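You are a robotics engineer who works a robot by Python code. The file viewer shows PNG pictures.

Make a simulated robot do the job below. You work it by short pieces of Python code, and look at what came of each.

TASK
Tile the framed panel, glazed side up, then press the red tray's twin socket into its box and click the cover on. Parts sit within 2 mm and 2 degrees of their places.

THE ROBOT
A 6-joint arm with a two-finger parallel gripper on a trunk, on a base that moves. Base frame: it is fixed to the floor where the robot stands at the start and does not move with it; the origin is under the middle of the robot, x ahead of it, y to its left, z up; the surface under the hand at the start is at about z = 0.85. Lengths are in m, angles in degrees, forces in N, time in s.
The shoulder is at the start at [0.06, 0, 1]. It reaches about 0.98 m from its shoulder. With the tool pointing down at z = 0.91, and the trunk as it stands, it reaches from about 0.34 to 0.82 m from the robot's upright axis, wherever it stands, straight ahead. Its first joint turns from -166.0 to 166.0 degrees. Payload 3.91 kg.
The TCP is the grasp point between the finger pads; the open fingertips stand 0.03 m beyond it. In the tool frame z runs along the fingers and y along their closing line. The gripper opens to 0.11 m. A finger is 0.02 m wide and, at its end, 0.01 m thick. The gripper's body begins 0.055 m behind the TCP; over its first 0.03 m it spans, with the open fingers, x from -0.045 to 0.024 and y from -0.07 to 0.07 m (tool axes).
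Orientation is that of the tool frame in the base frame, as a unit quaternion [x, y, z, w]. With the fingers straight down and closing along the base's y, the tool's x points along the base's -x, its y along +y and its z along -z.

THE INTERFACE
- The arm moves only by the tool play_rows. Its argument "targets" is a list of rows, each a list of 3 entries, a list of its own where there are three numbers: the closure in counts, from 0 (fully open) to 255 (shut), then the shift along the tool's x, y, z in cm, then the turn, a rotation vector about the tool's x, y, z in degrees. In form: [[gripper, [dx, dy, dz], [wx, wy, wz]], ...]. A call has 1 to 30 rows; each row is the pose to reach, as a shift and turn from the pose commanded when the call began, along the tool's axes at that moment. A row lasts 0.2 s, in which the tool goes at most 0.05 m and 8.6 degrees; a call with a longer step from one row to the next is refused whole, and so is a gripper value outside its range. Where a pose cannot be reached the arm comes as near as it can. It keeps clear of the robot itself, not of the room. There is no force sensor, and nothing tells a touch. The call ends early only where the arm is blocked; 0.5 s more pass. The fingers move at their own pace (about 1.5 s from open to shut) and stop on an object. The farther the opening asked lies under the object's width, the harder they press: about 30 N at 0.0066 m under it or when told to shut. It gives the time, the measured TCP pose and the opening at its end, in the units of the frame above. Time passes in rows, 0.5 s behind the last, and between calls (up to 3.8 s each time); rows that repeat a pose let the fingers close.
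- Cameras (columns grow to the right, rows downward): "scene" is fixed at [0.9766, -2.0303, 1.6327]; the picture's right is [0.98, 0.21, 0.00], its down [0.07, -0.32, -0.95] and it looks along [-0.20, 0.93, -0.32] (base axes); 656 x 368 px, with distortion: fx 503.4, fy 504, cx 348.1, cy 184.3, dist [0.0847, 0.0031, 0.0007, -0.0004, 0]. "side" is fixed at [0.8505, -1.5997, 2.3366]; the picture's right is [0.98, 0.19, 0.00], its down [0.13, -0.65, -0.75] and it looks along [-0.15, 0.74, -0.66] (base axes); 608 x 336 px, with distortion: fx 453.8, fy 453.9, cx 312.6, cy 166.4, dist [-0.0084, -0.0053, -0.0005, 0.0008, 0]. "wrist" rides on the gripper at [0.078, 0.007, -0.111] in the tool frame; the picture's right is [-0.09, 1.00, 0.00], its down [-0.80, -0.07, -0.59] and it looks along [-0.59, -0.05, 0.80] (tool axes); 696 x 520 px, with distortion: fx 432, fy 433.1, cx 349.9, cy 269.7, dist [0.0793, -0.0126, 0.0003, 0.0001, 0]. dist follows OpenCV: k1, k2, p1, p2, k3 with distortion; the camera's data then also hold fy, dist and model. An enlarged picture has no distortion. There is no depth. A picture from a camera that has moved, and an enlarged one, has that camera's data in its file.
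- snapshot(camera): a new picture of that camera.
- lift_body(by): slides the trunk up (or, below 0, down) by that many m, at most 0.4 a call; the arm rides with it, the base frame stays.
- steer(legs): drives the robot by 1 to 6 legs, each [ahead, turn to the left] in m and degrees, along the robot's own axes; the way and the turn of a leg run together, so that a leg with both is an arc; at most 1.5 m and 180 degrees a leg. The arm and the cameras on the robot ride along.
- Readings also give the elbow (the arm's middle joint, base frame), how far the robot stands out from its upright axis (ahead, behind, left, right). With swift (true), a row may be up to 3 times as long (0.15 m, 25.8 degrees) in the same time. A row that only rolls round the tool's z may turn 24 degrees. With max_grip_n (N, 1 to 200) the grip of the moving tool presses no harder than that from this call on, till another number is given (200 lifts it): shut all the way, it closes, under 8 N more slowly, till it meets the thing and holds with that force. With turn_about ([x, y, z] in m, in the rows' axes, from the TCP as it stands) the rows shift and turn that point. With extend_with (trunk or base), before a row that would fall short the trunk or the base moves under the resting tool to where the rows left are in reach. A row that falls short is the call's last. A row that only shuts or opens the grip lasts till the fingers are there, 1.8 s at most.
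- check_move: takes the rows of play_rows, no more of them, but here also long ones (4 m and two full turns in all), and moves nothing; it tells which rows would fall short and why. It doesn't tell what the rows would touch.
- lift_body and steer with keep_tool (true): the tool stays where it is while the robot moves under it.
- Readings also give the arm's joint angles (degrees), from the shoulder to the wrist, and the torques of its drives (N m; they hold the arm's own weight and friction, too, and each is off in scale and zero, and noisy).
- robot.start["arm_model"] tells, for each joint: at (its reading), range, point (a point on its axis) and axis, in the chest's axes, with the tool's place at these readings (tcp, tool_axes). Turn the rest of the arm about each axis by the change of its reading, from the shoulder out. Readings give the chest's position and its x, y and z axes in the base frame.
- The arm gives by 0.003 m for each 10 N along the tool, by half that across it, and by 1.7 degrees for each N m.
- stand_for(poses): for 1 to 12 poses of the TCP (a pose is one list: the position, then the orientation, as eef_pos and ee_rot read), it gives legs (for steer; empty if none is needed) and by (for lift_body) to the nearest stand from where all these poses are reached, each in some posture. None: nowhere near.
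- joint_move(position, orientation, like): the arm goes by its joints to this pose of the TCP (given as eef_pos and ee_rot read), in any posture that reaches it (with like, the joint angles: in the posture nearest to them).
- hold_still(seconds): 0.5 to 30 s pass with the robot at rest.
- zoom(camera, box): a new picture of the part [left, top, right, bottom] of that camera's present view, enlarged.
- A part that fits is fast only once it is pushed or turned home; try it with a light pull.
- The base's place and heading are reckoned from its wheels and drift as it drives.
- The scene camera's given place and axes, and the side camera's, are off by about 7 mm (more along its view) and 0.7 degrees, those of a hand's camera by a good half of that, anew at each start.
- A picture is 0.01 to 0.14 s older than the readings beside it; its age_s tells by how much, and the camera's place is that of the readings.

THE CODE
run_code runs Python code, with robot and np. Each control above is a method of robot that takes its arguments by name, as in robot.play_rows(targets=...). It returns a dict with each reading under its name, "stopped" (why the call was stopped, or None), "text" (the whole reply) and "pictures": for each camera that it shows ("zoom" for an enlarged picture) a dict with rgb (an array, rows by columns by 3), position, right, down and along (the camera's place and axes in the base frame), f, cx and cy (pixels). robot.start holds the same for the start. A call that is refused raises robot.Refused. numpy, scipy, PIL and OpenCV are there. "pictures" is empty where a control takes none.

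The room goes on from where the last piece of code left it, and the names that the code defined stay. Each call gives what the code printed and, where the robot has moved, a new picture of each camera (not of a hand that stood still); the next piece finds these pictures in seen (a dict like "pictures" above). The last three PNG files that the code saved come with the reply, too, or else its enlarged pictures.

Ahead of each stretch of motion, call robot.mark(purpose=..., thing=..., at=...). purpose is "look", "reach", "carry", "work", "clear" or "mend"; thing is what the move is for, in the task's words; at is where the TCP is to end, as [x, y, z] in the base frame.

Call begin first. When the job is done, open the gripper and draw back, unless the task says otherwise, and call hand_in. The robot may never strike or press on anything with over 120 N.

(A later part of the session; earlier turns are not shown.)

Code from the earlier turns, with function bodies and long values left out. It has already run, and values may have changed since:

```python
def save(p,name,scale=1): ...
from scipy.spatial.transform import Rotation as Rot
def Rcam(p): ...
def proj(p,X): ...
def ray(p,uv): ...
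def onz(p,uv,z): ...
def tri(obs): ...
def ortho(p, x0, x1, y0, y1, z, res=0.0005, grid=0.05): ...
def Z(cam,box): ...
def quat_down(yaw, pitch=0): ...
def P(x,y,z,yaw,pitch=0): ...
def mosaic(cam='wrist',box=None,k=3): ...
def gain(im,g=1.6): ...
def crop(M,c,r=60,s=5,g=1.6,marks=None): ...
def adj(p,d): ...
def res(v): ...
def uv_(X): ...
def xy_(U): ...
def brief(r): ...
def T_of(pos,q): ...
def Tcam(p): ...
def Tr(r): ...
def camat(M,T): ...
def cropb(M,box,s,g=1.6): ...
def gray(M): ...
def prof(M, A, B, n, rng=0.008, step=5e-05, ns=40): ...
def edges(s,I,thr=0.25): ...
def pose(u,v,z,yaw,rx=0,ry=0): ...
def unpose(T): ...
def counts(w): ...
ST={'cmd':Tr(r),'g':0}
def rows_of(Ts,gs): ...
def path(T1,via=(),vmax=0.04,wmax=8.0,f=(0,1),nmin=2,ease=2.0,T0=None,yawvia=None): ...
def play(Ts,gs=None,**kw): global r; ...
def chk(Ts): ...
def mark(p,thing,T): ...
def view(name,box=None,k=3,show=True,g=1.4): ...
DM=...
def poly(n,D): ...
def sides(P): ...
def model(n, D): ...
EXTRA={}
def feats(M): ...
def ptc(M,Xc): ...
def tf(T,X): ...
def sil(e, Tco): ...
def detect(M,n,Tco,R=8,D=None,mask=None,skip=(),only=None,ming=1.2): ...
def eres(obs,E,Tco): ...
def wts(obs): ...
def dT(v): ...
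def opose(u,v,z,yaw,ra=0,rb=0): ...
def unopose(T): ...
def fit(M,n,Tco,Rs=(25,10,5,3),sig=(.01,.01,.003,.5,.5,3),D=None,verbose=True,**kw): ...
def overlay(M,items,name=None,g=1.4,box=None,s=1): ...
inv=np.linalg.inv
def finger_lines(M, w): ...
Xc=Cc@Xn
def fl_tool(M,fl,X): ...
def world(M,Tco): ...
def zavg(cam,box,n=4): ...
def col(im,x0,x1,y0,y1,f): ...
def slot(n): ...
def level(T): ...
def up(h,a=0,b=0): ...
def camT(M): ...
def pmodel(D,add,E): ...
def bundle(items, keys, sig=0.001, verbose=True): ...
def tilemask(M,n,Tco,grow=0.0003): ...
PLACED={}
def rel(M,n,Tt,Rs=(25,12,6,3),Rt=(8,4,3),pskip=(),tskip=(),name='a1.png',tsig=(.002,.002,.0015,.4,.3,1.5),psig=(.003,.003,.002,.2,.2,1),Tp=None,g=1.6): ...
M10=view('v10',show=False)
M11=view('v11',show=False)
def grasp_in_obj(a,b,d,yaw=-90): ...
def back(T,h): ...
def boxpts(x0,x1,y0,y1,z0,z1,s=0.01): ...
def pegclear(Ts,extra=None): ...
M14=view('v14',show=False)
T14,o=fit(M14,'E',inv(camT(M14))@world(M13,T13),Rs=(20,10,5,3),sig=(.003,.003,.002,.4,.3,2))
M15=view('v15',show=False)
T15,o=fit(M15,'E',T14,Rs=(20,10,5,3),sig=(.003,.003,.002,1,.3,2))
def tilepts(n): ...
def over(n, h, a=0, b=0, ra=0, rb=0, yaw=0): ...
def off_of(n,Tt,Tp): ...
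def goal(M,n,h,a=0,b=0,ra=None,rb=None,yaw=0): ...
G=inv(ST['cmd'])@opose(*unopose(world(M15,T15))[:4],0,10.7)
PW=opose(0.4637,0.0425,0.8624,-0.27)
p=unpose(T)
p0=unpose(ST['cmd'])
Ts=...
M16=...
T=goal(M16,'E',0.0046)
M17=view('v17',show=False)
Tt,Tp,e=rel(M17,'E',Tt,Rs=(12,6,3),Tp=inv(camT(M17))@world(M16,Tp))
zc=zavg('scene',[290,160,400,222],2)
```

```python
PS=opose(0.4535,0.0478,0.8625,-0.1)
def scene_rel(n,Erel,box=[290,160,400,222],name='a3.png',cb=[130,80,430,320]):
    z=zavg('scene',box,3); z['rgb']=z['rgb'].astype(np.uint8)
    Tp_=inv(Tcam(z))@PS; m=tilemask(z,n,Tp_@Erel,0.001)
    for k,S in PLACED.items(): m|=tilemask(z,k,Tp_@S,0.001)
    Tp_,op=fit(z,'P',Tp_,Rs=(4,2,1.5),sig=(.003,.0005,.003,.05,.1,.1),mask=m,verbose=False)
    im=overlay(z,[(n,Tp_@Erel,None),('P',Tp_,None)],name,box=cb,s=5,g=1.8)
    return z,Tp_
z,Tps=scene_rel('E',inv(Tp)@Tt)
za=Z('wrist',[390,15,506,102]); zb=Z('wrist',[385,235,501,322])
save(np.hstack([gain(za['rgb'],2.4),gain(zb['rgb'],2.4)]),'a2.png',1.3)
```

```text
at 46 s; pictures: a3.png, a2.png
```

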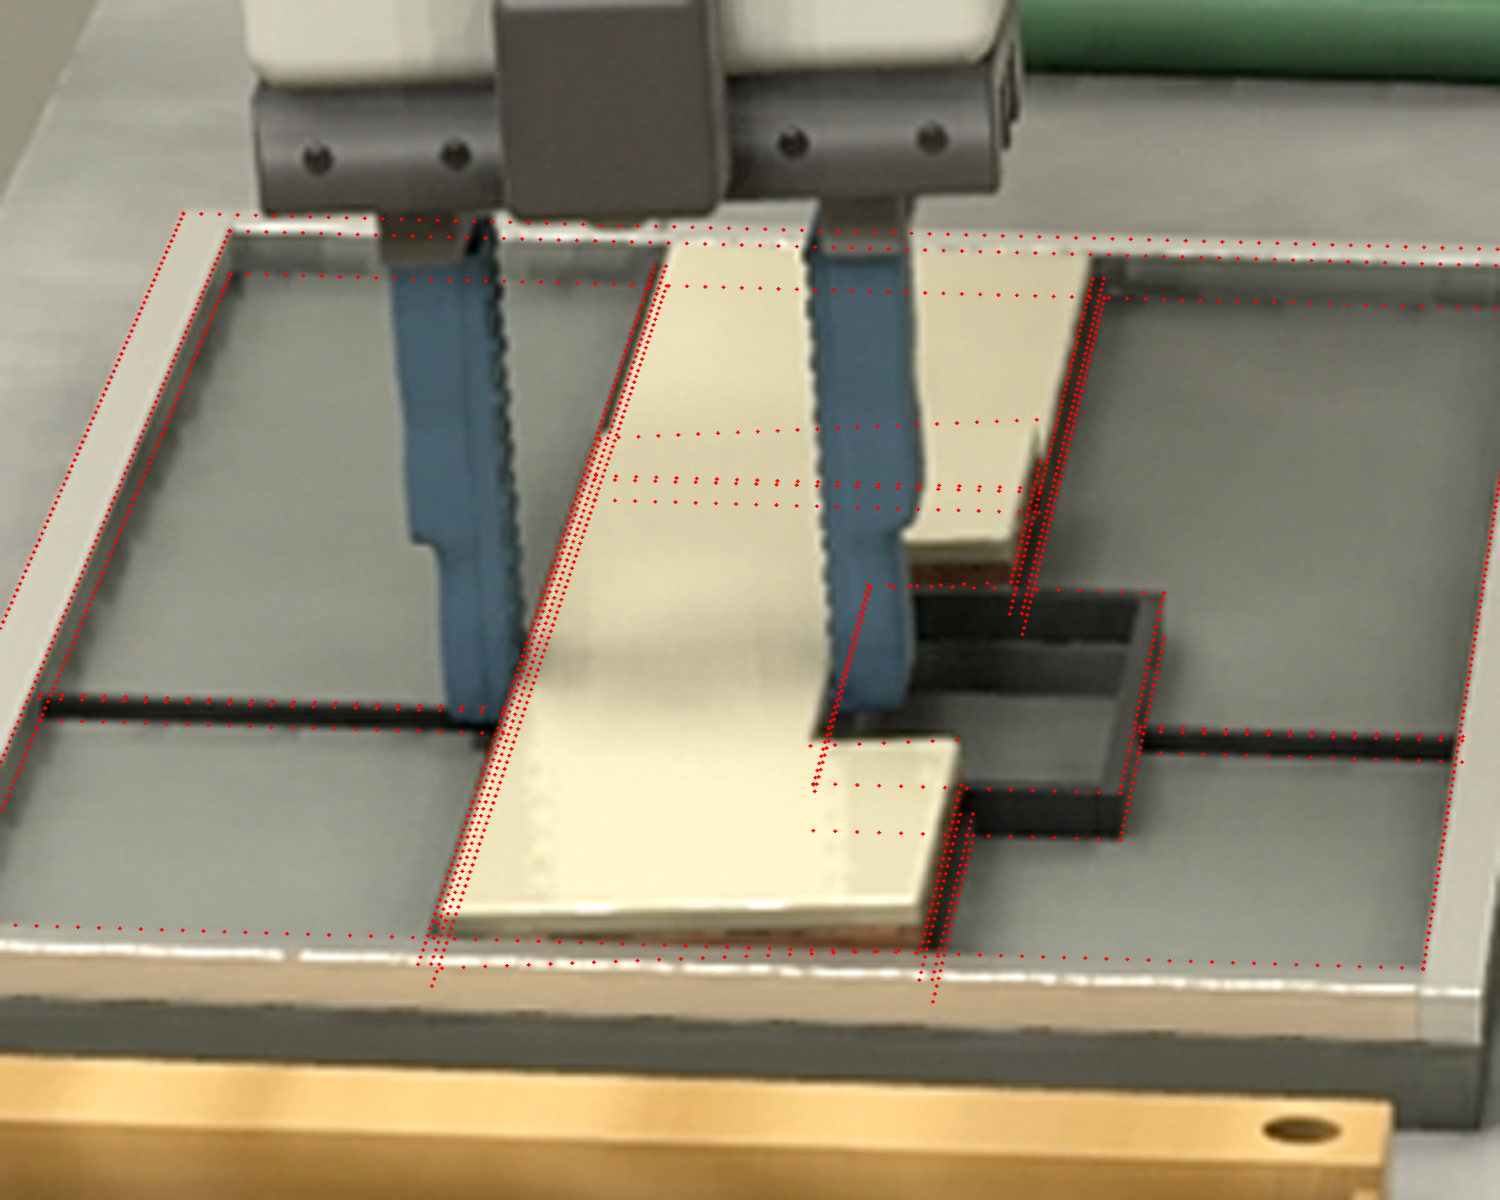

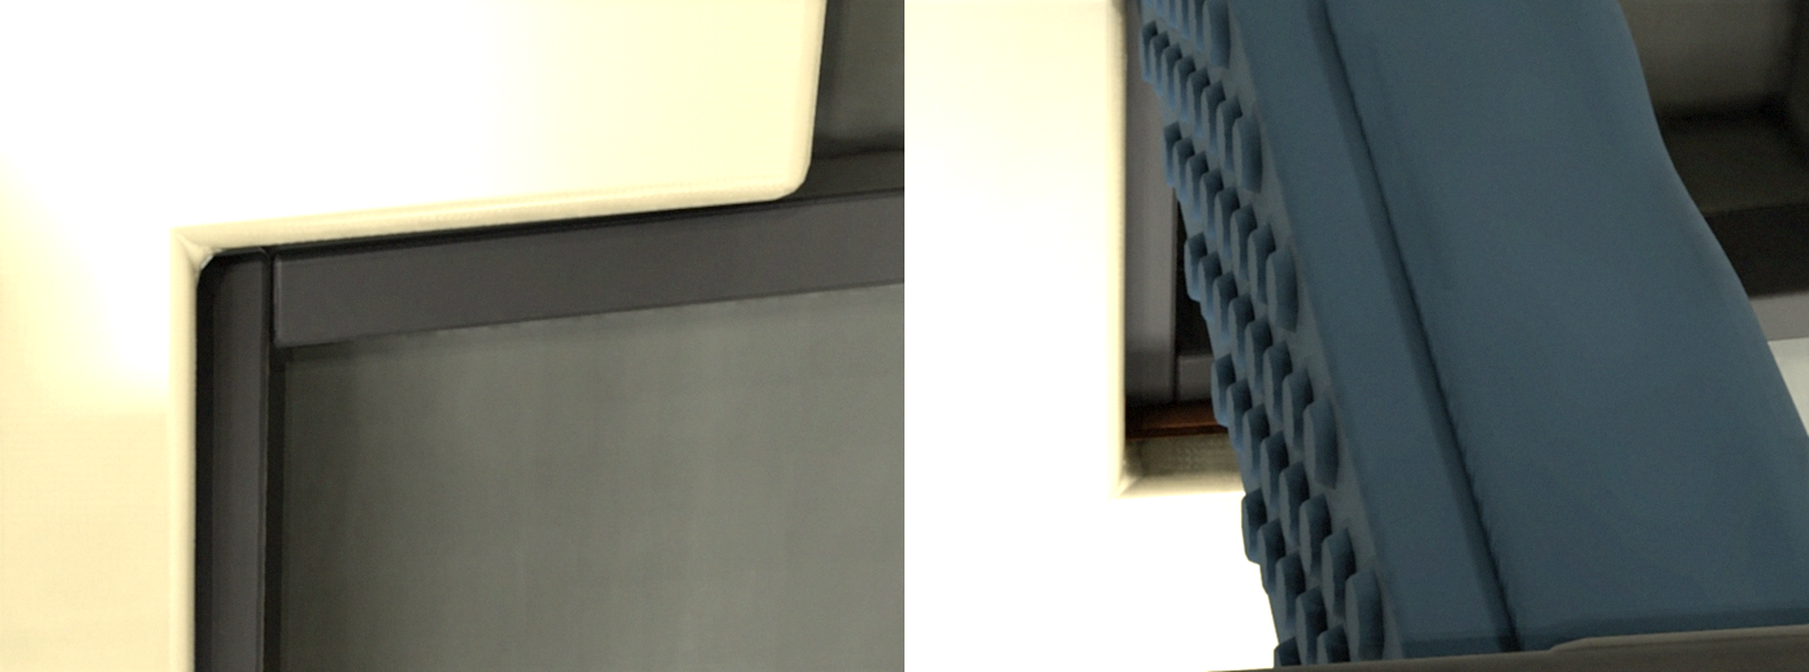

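```python
T=goal(M17,'E',0.0047,a=0.0001,b=0.0001); mark('carry','tile with the middle notch',T)
play(path(T,nmin=2,ease=1))
M18=view('v18',show=False)
Tt,Tp,e=rel(M18,'E',Tt,Rs=(12,6,3),Tp=inv(camT(M18))@world(M16,M16['rel'][1]),name=None); print(off_of('E',Tt,Tp))
za=Z('wrist',[390,15,506,102]); zb=Z('wrist',[385,235,501,322])
save(np.hstack([gain(za['rgb'],2.4),gain(zb['rgb'],2.4)]),'a2.png',1.3)
```

```text
cmd  [  0.4496  -0.0152   0.8972 -90.1108  -3.6997  -0.0493]
read [  0.4497  -0.0143   0.8998 -90.1572  -3.7288  -0.1126] w 0.0472 t 46.3
q [49.4, 29.7, 0.0, 103.1, 3.8, 44.6, 40.0] tau [0.29, -15.79, 0.37, -5.68, -0.2, 0.04, -0.14] chest [-0.0376, 0.3706, 1.0002]
v18 cam in tool [ 0.0775  0.0076 -0.1137] [-27.7571 -30.163   91.4408] tool by cam [  0.4505  -0.0151   0.9027 -90.0384  -3.8276  -0.2647]
E fit: 3t[128]-0.00/-0.03 4t[33]+0.02/-0.02 5t[13]+0.04/+0.02 7t[223]-0.01/-0.00
Pc fit: x10t[100]-0.01/+0.02 x12b[108]+0.05/+0.09 x12f[108]-0.09/-0.11 x30t[81]+0.02/-0.02 x32b[36]+0.45/+0.41 x32f[84]-0.19/-0.24 box2b[17]-0.01/+0.03 box2f[27]-0.01/+0.05 box3f[51]+0.02/-0.02 fr3b[222]+0.01/-0.09 fr3f[173]-0.04/-0.07 fo3t[169]-0.24/-0.22
tile off its place: a,b,z mm [-1.53 -0.72  2.51] ra,rb,yaw [ 0.56 -4.16 -0.25] | in tool [ 0.76 10.96 25.19] | panel [ 0.4639  0.0423  0.8627 -0.0853 -0.0361 -0.3518]
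[-0.9848 -0.6501  2.5269  0.5558 -4.1573 -0.2479]
at 46 s; pictures: scene, wrist, side, a2.png
```

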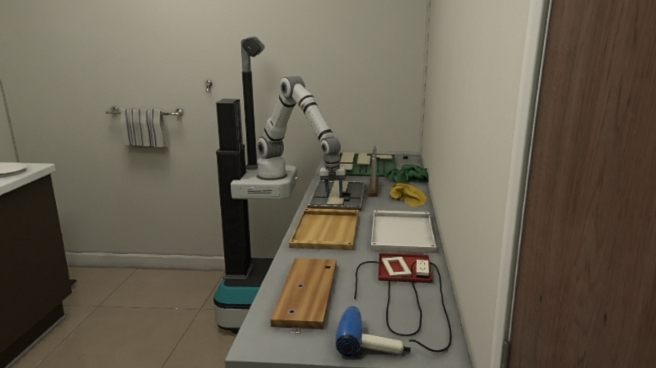

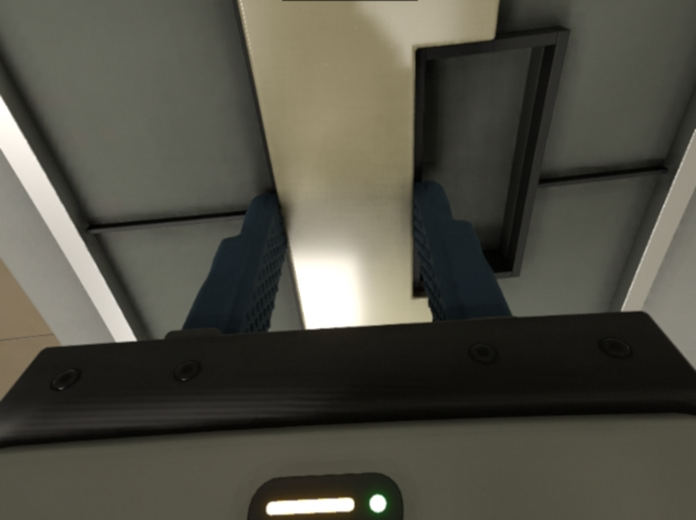

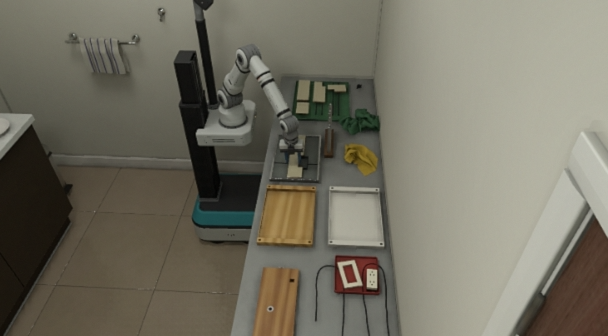

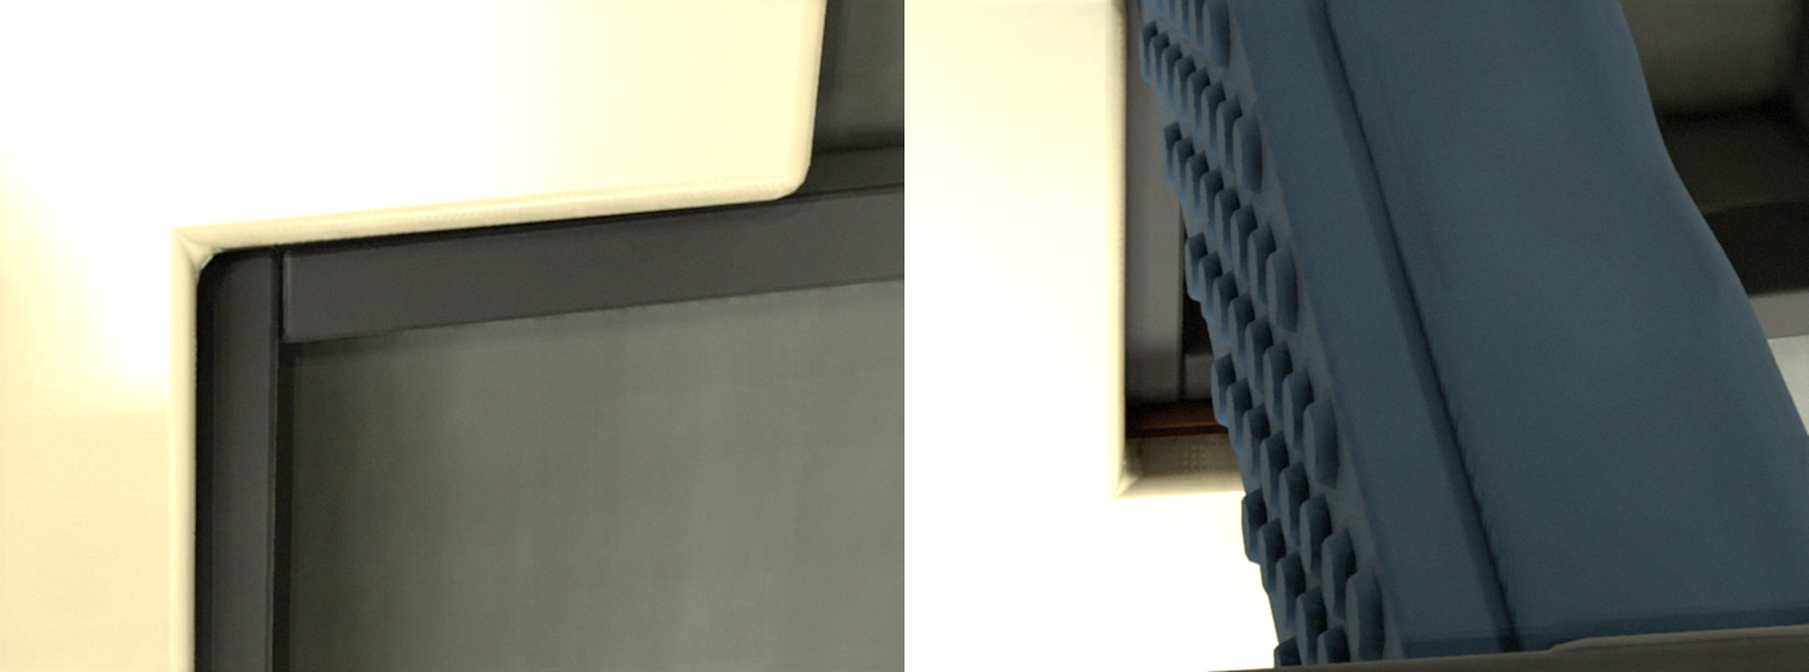

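```python
Tt,Tp,e=rel(M18,'E',Tt,Rs=(8,5,3),Tp=M17['rel'][1],name=None); print(off_of('E',Tt,Tp))
def tips(M,w):
    Tp=M['rel'][1]; Tpt=inv(Tp)@inv(Xc)
    return (tf(Tpt,[[0,-w/2-.001,.03],[0,-w/2-.01,.03],[0,w/2+.001,.03],[0,w/2+.01,.03]])*1000).round(2)
print(tips(M17,.0472),tips(M18,.0472),tips(M10,.0691),tips(M11,.0826),sep='\n')
print((tf(inv(Tp)@Tt,np.c_[np.array(poly('E',DM)),np.full(8,-DM['t'])])*1000).round(2))
za=Z('wrist',[225,160,341,247]); zb=Z('wrist',[385,150,501,237])
save(np.hstack([gain(za['rgb'],2.4),gain(zb['rgb'],3.2)]),'a2.png',1.3)
```

```text
E fit: 3t[128]+0.00/-0.03 4t[32]+0.02/-0.02 5t[13]+0.03/+0.02 7t[224]-0.01/+0.00
Pc fit: r13t[197]-0.03/+0.05 x10t[102]+0.02/+0.02 x12b[110]+0.10/+0.10 x12f[109]-0.06/-0.12 x30t[86]-0.06/-0.14 x32f[86]-0.04/-0.13 box0t[12]-0.05/-0.10 box1t[168]+0.01/-0.01 box2b[24]+0.12/+0.14 box2f[35]-0.11/-0.13 fr1b[176]-0.12/-0.03 fr1f[169]-0.02/-0.01 fr3b[227]+0.03/-0.03 fr3f[182]-0.11/-0.11 fo1t[123]-0.08/-0.06 fo3t[172]-0.12/-0.10
tile off its place: a,b,z mm [-0.25  0.79  5.13] ra,rb,yaw [ 0.28 -4.5  -0.02] | in tool [ 0.76 10.95 25.19] | panel [ 0.4627  0.0408  0.8604 -0.3002  0.2575 -0.0357]
[ 0.3356  0.8268  5.152   0.2777 -4.5039 -0.02  ]
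[[-35.06 -56.02   5.76]
 [-44.04 -56.06   5.22]
 [ 14.05 -55.83   8.75]
 [ 23.03 -55.8    9.29]]
[[-35.42 -56.13   5.56]
 [-44.41 -56.16   4.98]
 [ 13.68 -55.95   8.7 ]
 [ 22.66 -55.92   9.27]]
[[-35.35 112.93   5.02]
 [-44.35 112.91   5.08]
 [ 35.75 113.11   4.58]
 [ 44.75 113.13   4.52]]
[[-42.19 112.85   2.55]
 [-51.19 112.82   2.6 ]
 [ 42.41 113.08   2.05]
 [ 51.41 113.11   2.  ]]
[[ -34.57 -165.65    1.87]
 [  35.21 -165.69    7.36]
 [  35.22  -95.69    7.7 ]
 [  13.29  -95.68    5.98]
 [  13.3    -2.68    6.43]
 [  35.24   -2.69    8.16]
 [  35.24   55.31    8.44]
 [ -34.54   55.34    2.94]]
at 46 s; pictures: a2.png
```

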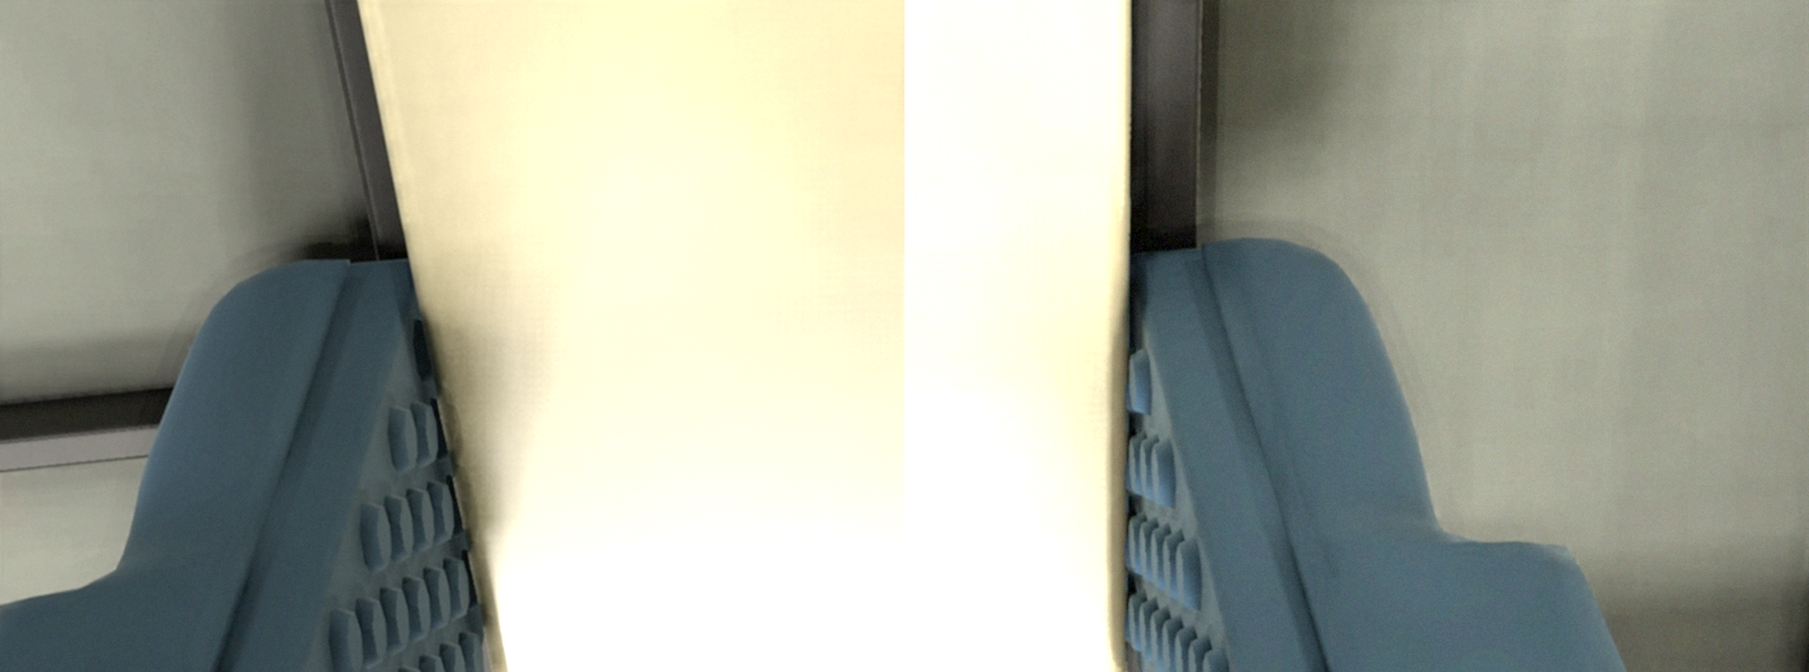

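```python
T=goal(M16,'E',0.0055,a=0.0,b=-0.0001); mark('carry','tile with the middle notch',T)
play([T,T,T],[ST['g']]*2+[counts(0.060)])
M19=view('v19',show=False)
Tp0=inv(camT(M19))@world(M16,M16['rel'][1])
Tt,Tp,e=rel(M19,'E',Tp0@slot('E'),Rs=(25,12,6,3),Rt=(30,15,8,4,3),Tp=Tp0,tsig=(.002,.002,.003,1,2,1.5)); print(off_of('E',Tt,Tp))
z,Tps=scene_rel('E',inv(Tp)@Tt)
```

```text
cmd  [  0.4502  -0.0144   0.8986 -90.1118  -3.6997  -0.0493]
read [  0.4506  -0.0169   0.9006 -89.9086  -3.4075  -0.0962] w 0.0601 t 47.4
q [49.3, 29.9, 0.0, 102.8, 3.6, 44.9, 40.1] tau [-0.45, -15.41, 0.23, -5.29, -0.1, -0.02, -0.06] chest [-0.0377, 0.3706, 1.0002]
v19 cam in tool [ 0.079   0.0077 -0.1135] [-27.7585 -30.1756  91.5617] tool by cam [  0.4515  -0.0162   0.9033 -89.9052  -3.538   -0.2413]
E fit: 3t[172]-0.00/-0.03 4t[32]+0.04/-0.04 5t[11]+0.04/+0.03 7t[251]-0.01/-0.00
Pc fit: r13t[210]-0.02/+0.05 x10t[90]+0.00/+0.02 x12b[97]+0.10/+0.11 x12f[98]-0.07/-0.11 x30t[86]-0.06/-0.14 x32f[86]-0.03/-0.13 box1t[165]+0.01/-0.01 box2b[31]+0.13/+0.11 box2f[41]-0.10/-0.10 fr1b[176]-0.11/-0.03 fr1f[167]-0.02/-0.02 fr3b[223]+0.03/-0.02 fr3f[182]-0.13/-0.08 fo1t[122]-0.08/-0.07 fo3t[173]-0.12/-0.11
tile off its place: a,b,z mm [-0.19  0.16 -0.66] ra,rb,yaw [ 0.19 -1.85  0.03] | in tool [ 1.16 10.5  31.06] | panel [ 0.4633  0.0425  0.8617 -0.3523  0.2055 -0.2691]
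[ 0.0504  0.1857 -0.6592  0.1863 -1.8479  0.0335]
at 47 s; pictures: scene, wrist, side, a1.png, a3.png
```

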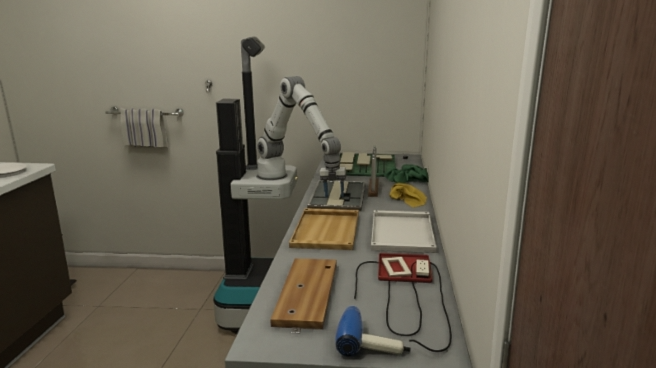

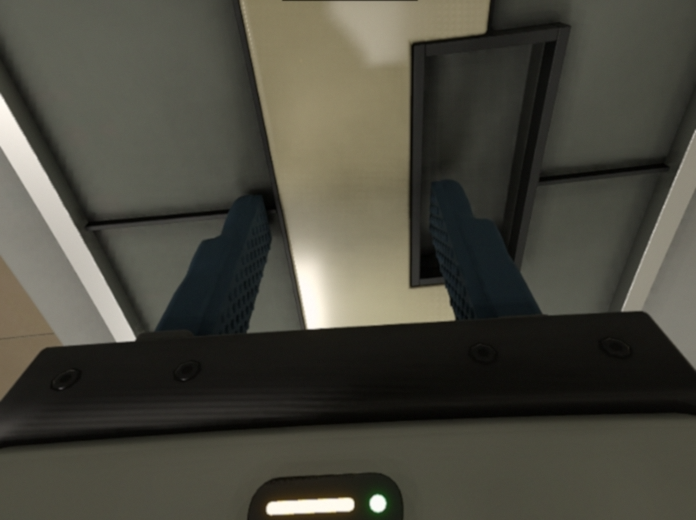

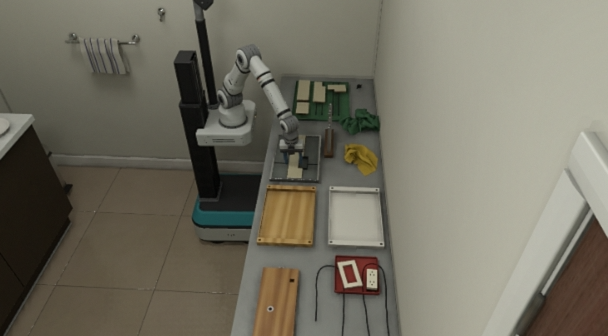

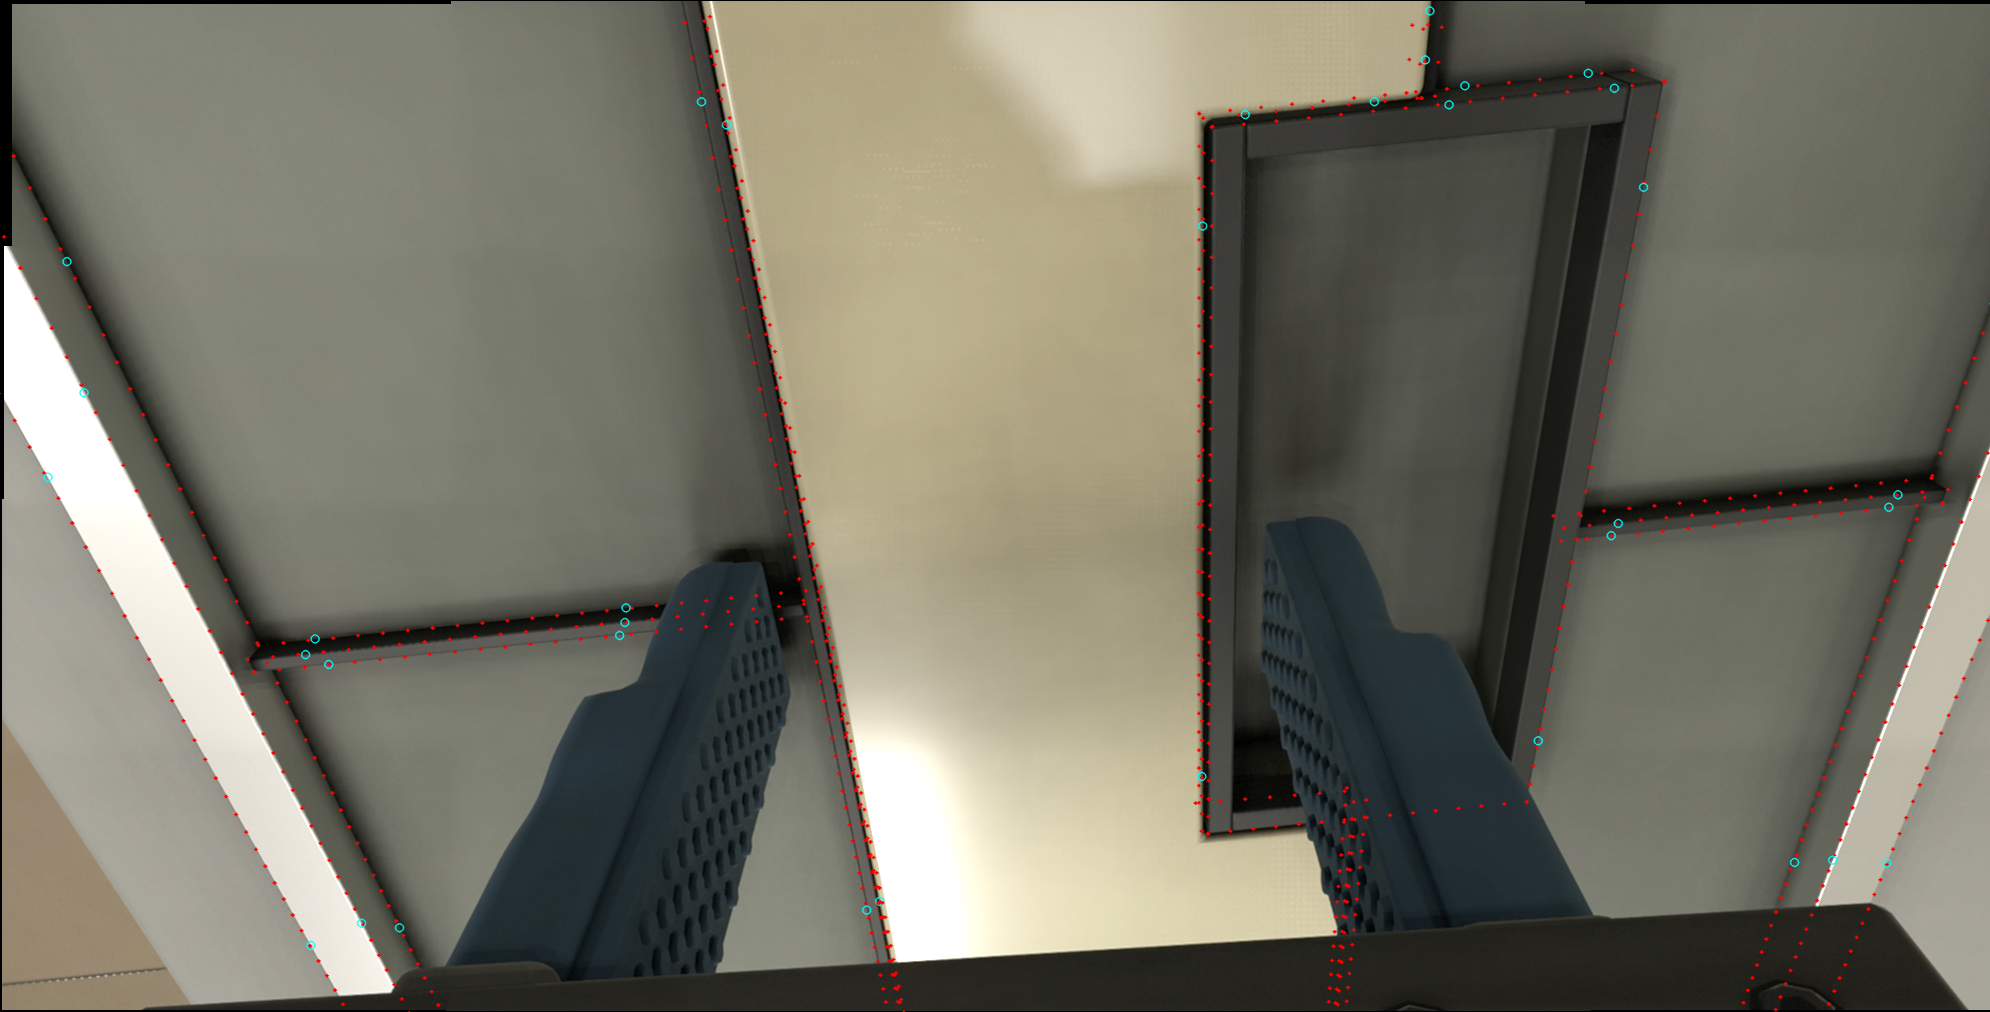

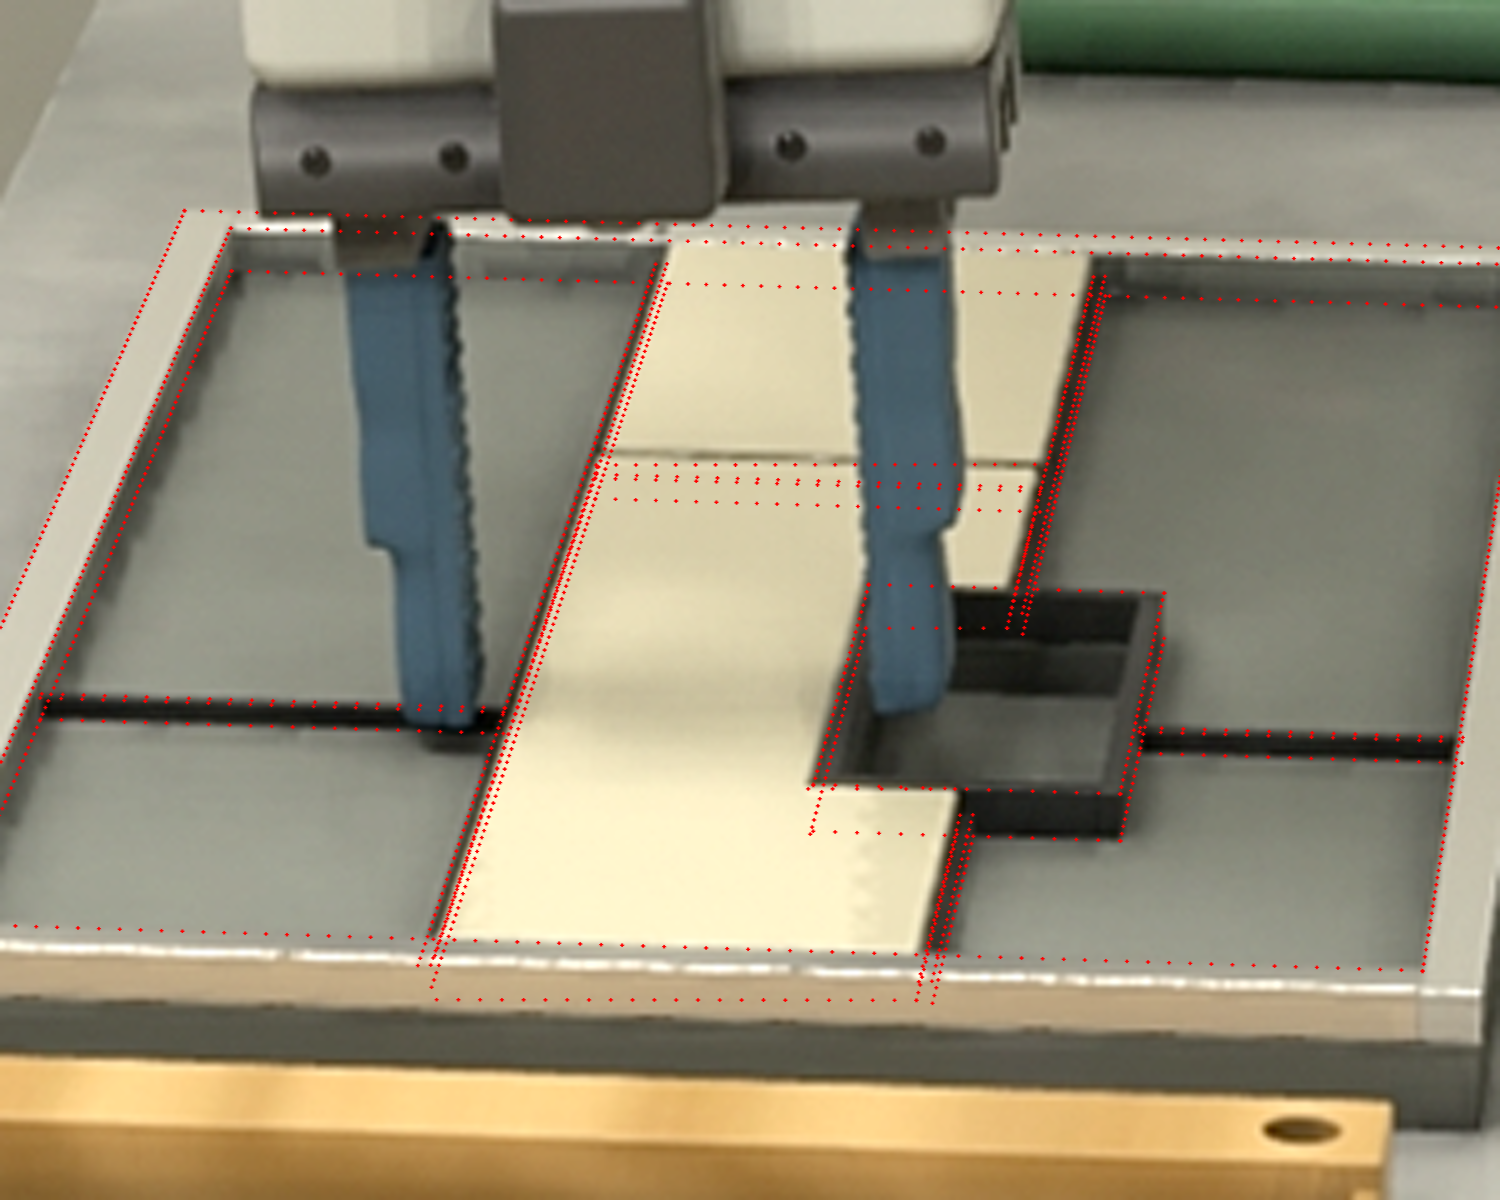

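```python
Tl,o=fit(M19,'E',Tp@slot('E'),Rs=(5,3),sig=(.002,.002,.0001,.02,.02,1)); print(off_of('E',Tl,Tp))
PLACED['E']=inv(Tp)@Tl
_pm=pmodel
def pmodel(D,add,E):
    _pm(D,add,E); w=D['bw']
    for i,(a,b,nn) in enumerate(sides([(D['ba0']+w,D['bb0']+w),(D['ba1']-w,D['bb0']+w),(D['ba1']-w,D['bb1']-w),(D['ba0']+w,D['bb1']-w)])):
        add(('bi',i,'t'),a,b,-nn,D['bh'],D['rr'],-1,'g',0); add(('bi',i,'f'),a+nn*D['rr']*.3,b+nn*D['rr']*.3,-nn,D['bh']-D['rr']*.3,0,1,'g',-1)
    return E
EXTRA['P']=pmodel
m=tilemask(M19,'E',Tl); Tq,o=fit(M19,'P',Tp,Rs=(4,3),mask=m,sig=(.001,.001,.001,.1,.1,.3))
BW=opose(0.4665,0.4700,0.8736,0.15)
Tg=BW@grasp_in_obj(0,0,0.0033); p=unpose(Tg); p0=unpose(ST['cmd'])
Ts=path(Tg,via=[(p0[0],p0[1],p0[2]+0.06),(p[0],p[1],p[2]+0.075)],vmax=0.045,ease=3,f=(0.1,0.7))
print(np.array([unpose(t)[:3] for t in Ts]).T,pegclear(Ts))
mark('reach','plain half tile',Tg)
play(Ts,[ST['g']]*2+[counts(0.086)]*(len(Ts)-2))
M20=view('v20',show=False)
T20,o=fit(M20,'B',inv(camT(M20))@BW,Rs=(25,12,5,3),sig=(.003,.003,.002,.3,.2,2)); print(unopose(world(M20,T20)),'in tool',tf(Xc@T20,[0,0,0]))
overlay(M20,[('B',T20,o)],'a1.png')
```

```text
E fit: 3t[173]-0.20/-0.23 4t[33]+0.00/-0.00 5t[11]+0.05/+0.05 7t[248]-0.07/-0.18
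[ 0.0016  0.1144 -0.0717  0.0004 -0.0007  0.0021]
P fit: r13t[212]-0.02/+0.05 x10t[90]+0.00/+0.02 x12b[97]+0.10/+0.11 x12f[98]-0.07/-0.11 x30t[86]-0.06/-0.14 x32f[86]-0.03/-0.13 box1t[163]+0.01/-0.01 box2b[32]+0.13/+0.11 box2f[41]-0.10/-0.11 fr1b[175]-0.11/-0.03 fr1f[166]-0.02/-0.02 fr3b[223]+0.03/-0.02 fr3f[195]-0.14/-0.08 fo1t[122]-0.08/-0.07 fo3t[173]-0.12/-0.11
[[ 0.4502  0.4507  0.4518  0.4532  0.4547  0.4562  0.4577  0.4592  0.4607  0.4622  0.4637  0.4651  0.4662  0.4665  0.4665]
 [-0.0135 -0.001   0.0318  0.075   0.1191  0.1635  0.208   0.2526  0.2973  0.3418  0.3861  0.429   0.4598  0.4694  0.47  ]
 [ 0.906   0.9241  0.9412  0.9525  0.9593  0.9635  0.9662  0.9676  0.9675  0.9653  0.9597  0.9479  0.9276  0.9077  0.9003]] [125. 119. 107. 100.  99.  98.  97.  95.  93. 106. 132. 161. 182. 190. 191.]
cmd  [  0.4665   0.47     0.9003 -89.85     0.       0.    ]
read [  0.4662   0.4685   0.8996 -90.1572   0.       0.    ] w 0.0851 t 50.8
q [-11.7, 15.6, 0.0, 127.0, -0.1, 37.4, 103.8] tau [-0.81, -10.55, 0.09, -5.25, 0.02, -0.11, -0.14] chest [-0.0377, 0.3706, 1.0002]
v20 cam in tool [ 0.078   0.0076 -0.112 ] [-27.635  -30.2917  91.4553] tool by cam [  0.4669   0.4682   0.9008 -90.0978   0.0435  -0.1412]
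B fit: 1t[174]-0.02/+0.02 2b[116]-0.00/+0.00 3t[203]+0.02/-0.02
[0.4667 0.4701 0.8747 0.2995 0.3165 0.0002] in tool [0.0001 0.0002 0.0256]
at 51 s; pictures: scene, wrist, side, a1.png
```

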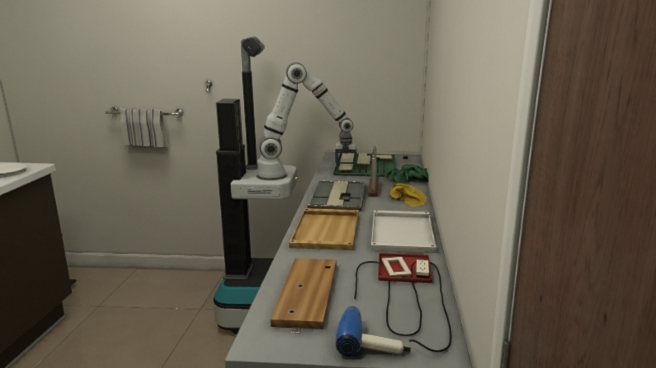

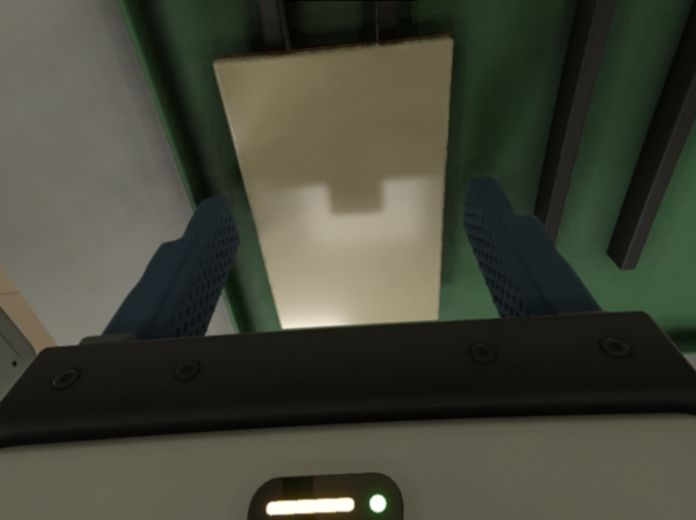

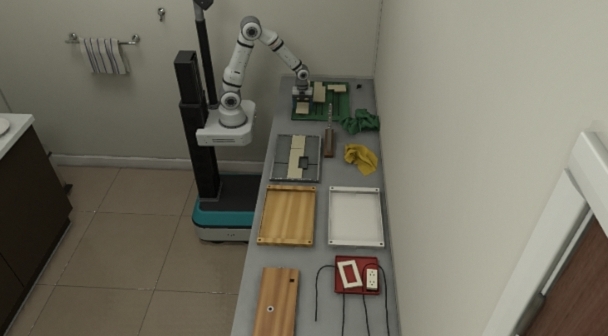

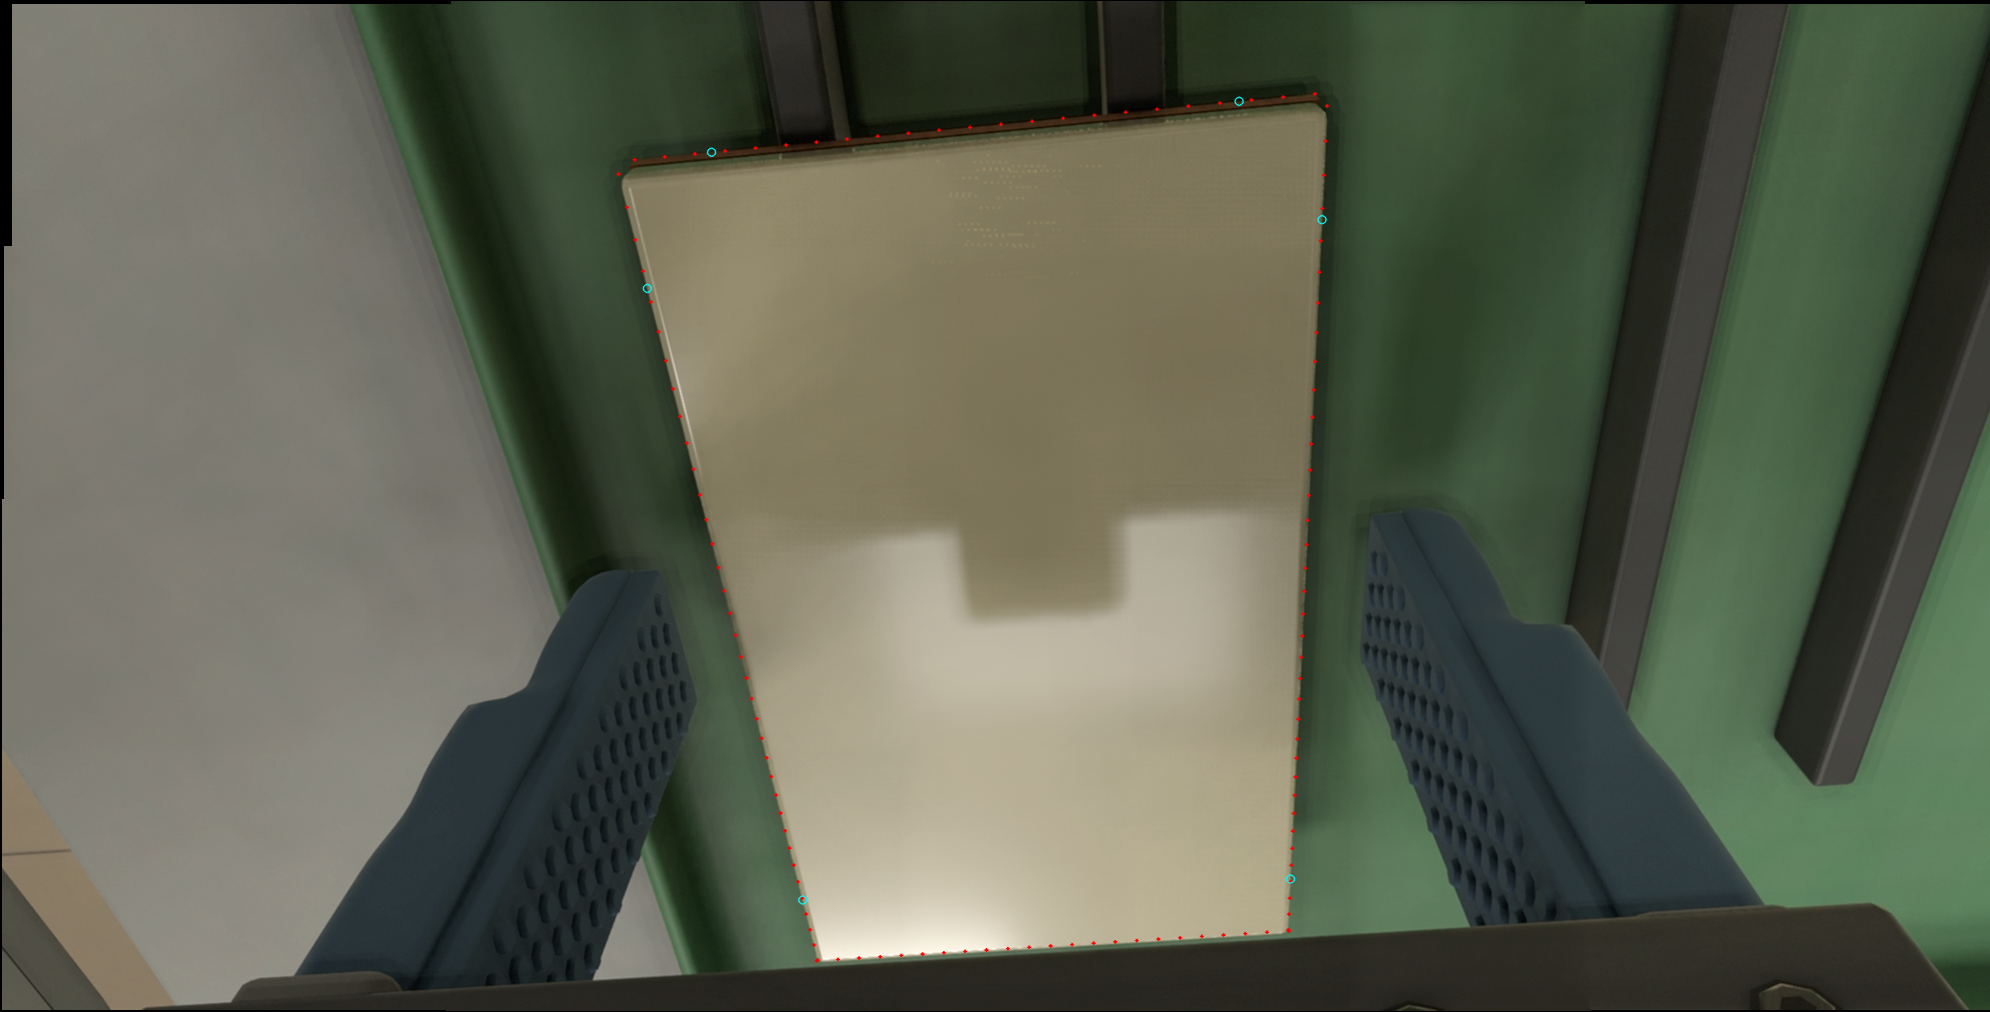

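```python
T=ST['cmd']@dT([0,0.0002,-0.0010,0,0,0])
play([T,T],[ST['g'],counts(0.0635)])
M21=view('v21',show=False)
T21,o=fit(M21,'B',inv(camT(M21))@world(M20,T20),Rs=(12,5,3),sig=(.003,.003,.002,.3,.2,2)); print(unopose(world(M21,T21)),'in tool',tf(Xc@T21,[0,0,0]))
DM['bw']=0.0035
Tq,o=fit(M19,'P',Tp,Rs=(5,3),mask=m,sig=(.001,.001,.001,.1,.1,.3),only=lambda k:True)
print([k for k in model('P',DM) if k[0]=='bi'][:3])
```

```text
cmd  [  0.4667   0.47     0.9013 -89.85     0.       0.    ]
read [  0.4655   0.4689   0.9011 -90.1572   0.       0.    ] w 0.07 t 51.7
q [-11.7, 15.4, 0.0, 126.9, -0.1, 37.7, 103.8] tau [-0.75, -10.93, 0.12, -5.2, -0.06, 0.07, -0.09] chest [-0.0377, 0.3706, 1.0001]
v21 cam in tool [ 0.0781  0.0084 -0.1132] [-27.7019 -30.126   91.4211] tool by cam [  0.4672   0.4688   0.9034 -90.0093  -0.0815  -0.0874]
B fit: 1t[156]-0.01/+0.00 2b[121]+0.01/-0.01 3t[164]-0.00/-0.00
[0.4668 0.4696 0.8741 0.2722 0.3404 0.0051] in tool [-0.0004  0.0001  0.0272]
P fit: r13t[212]-0.07/+0.03 x10t[91]+0.02/+0.03 x12b[97]+0.09/+0.10 x12f[99]-0.09/-0.12 x30t[86]-0.05/-0.12 x32f[86]-0.05/-0.15 box1t[163]+0.02/+0.02 box2b[32]+0.10/+0.08 box2f[41]-0.13/-0.13 fr1b[175]-0.09/-0.03 fr1f[166]+0.00/-0.01 fr3b[223]+0.04/-0.02 fr3f[187]-0.12/-0.08 fo1t[122]-0.11/-0.08 fo3t[173]-0.14/-0.11 bi1f[152]-0.07/-0.04 bi2t[55]-0.08/-0.03 bi3t[130]-0.22/-0.22
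[('bi', 0, 't'), ('bi', 0, 'f'), ('bi', 1, 't')]
at 52 s; pictures: scene, wrist, side, 398_zoom.png, 399_zoom.png, 400_zoom.png
```

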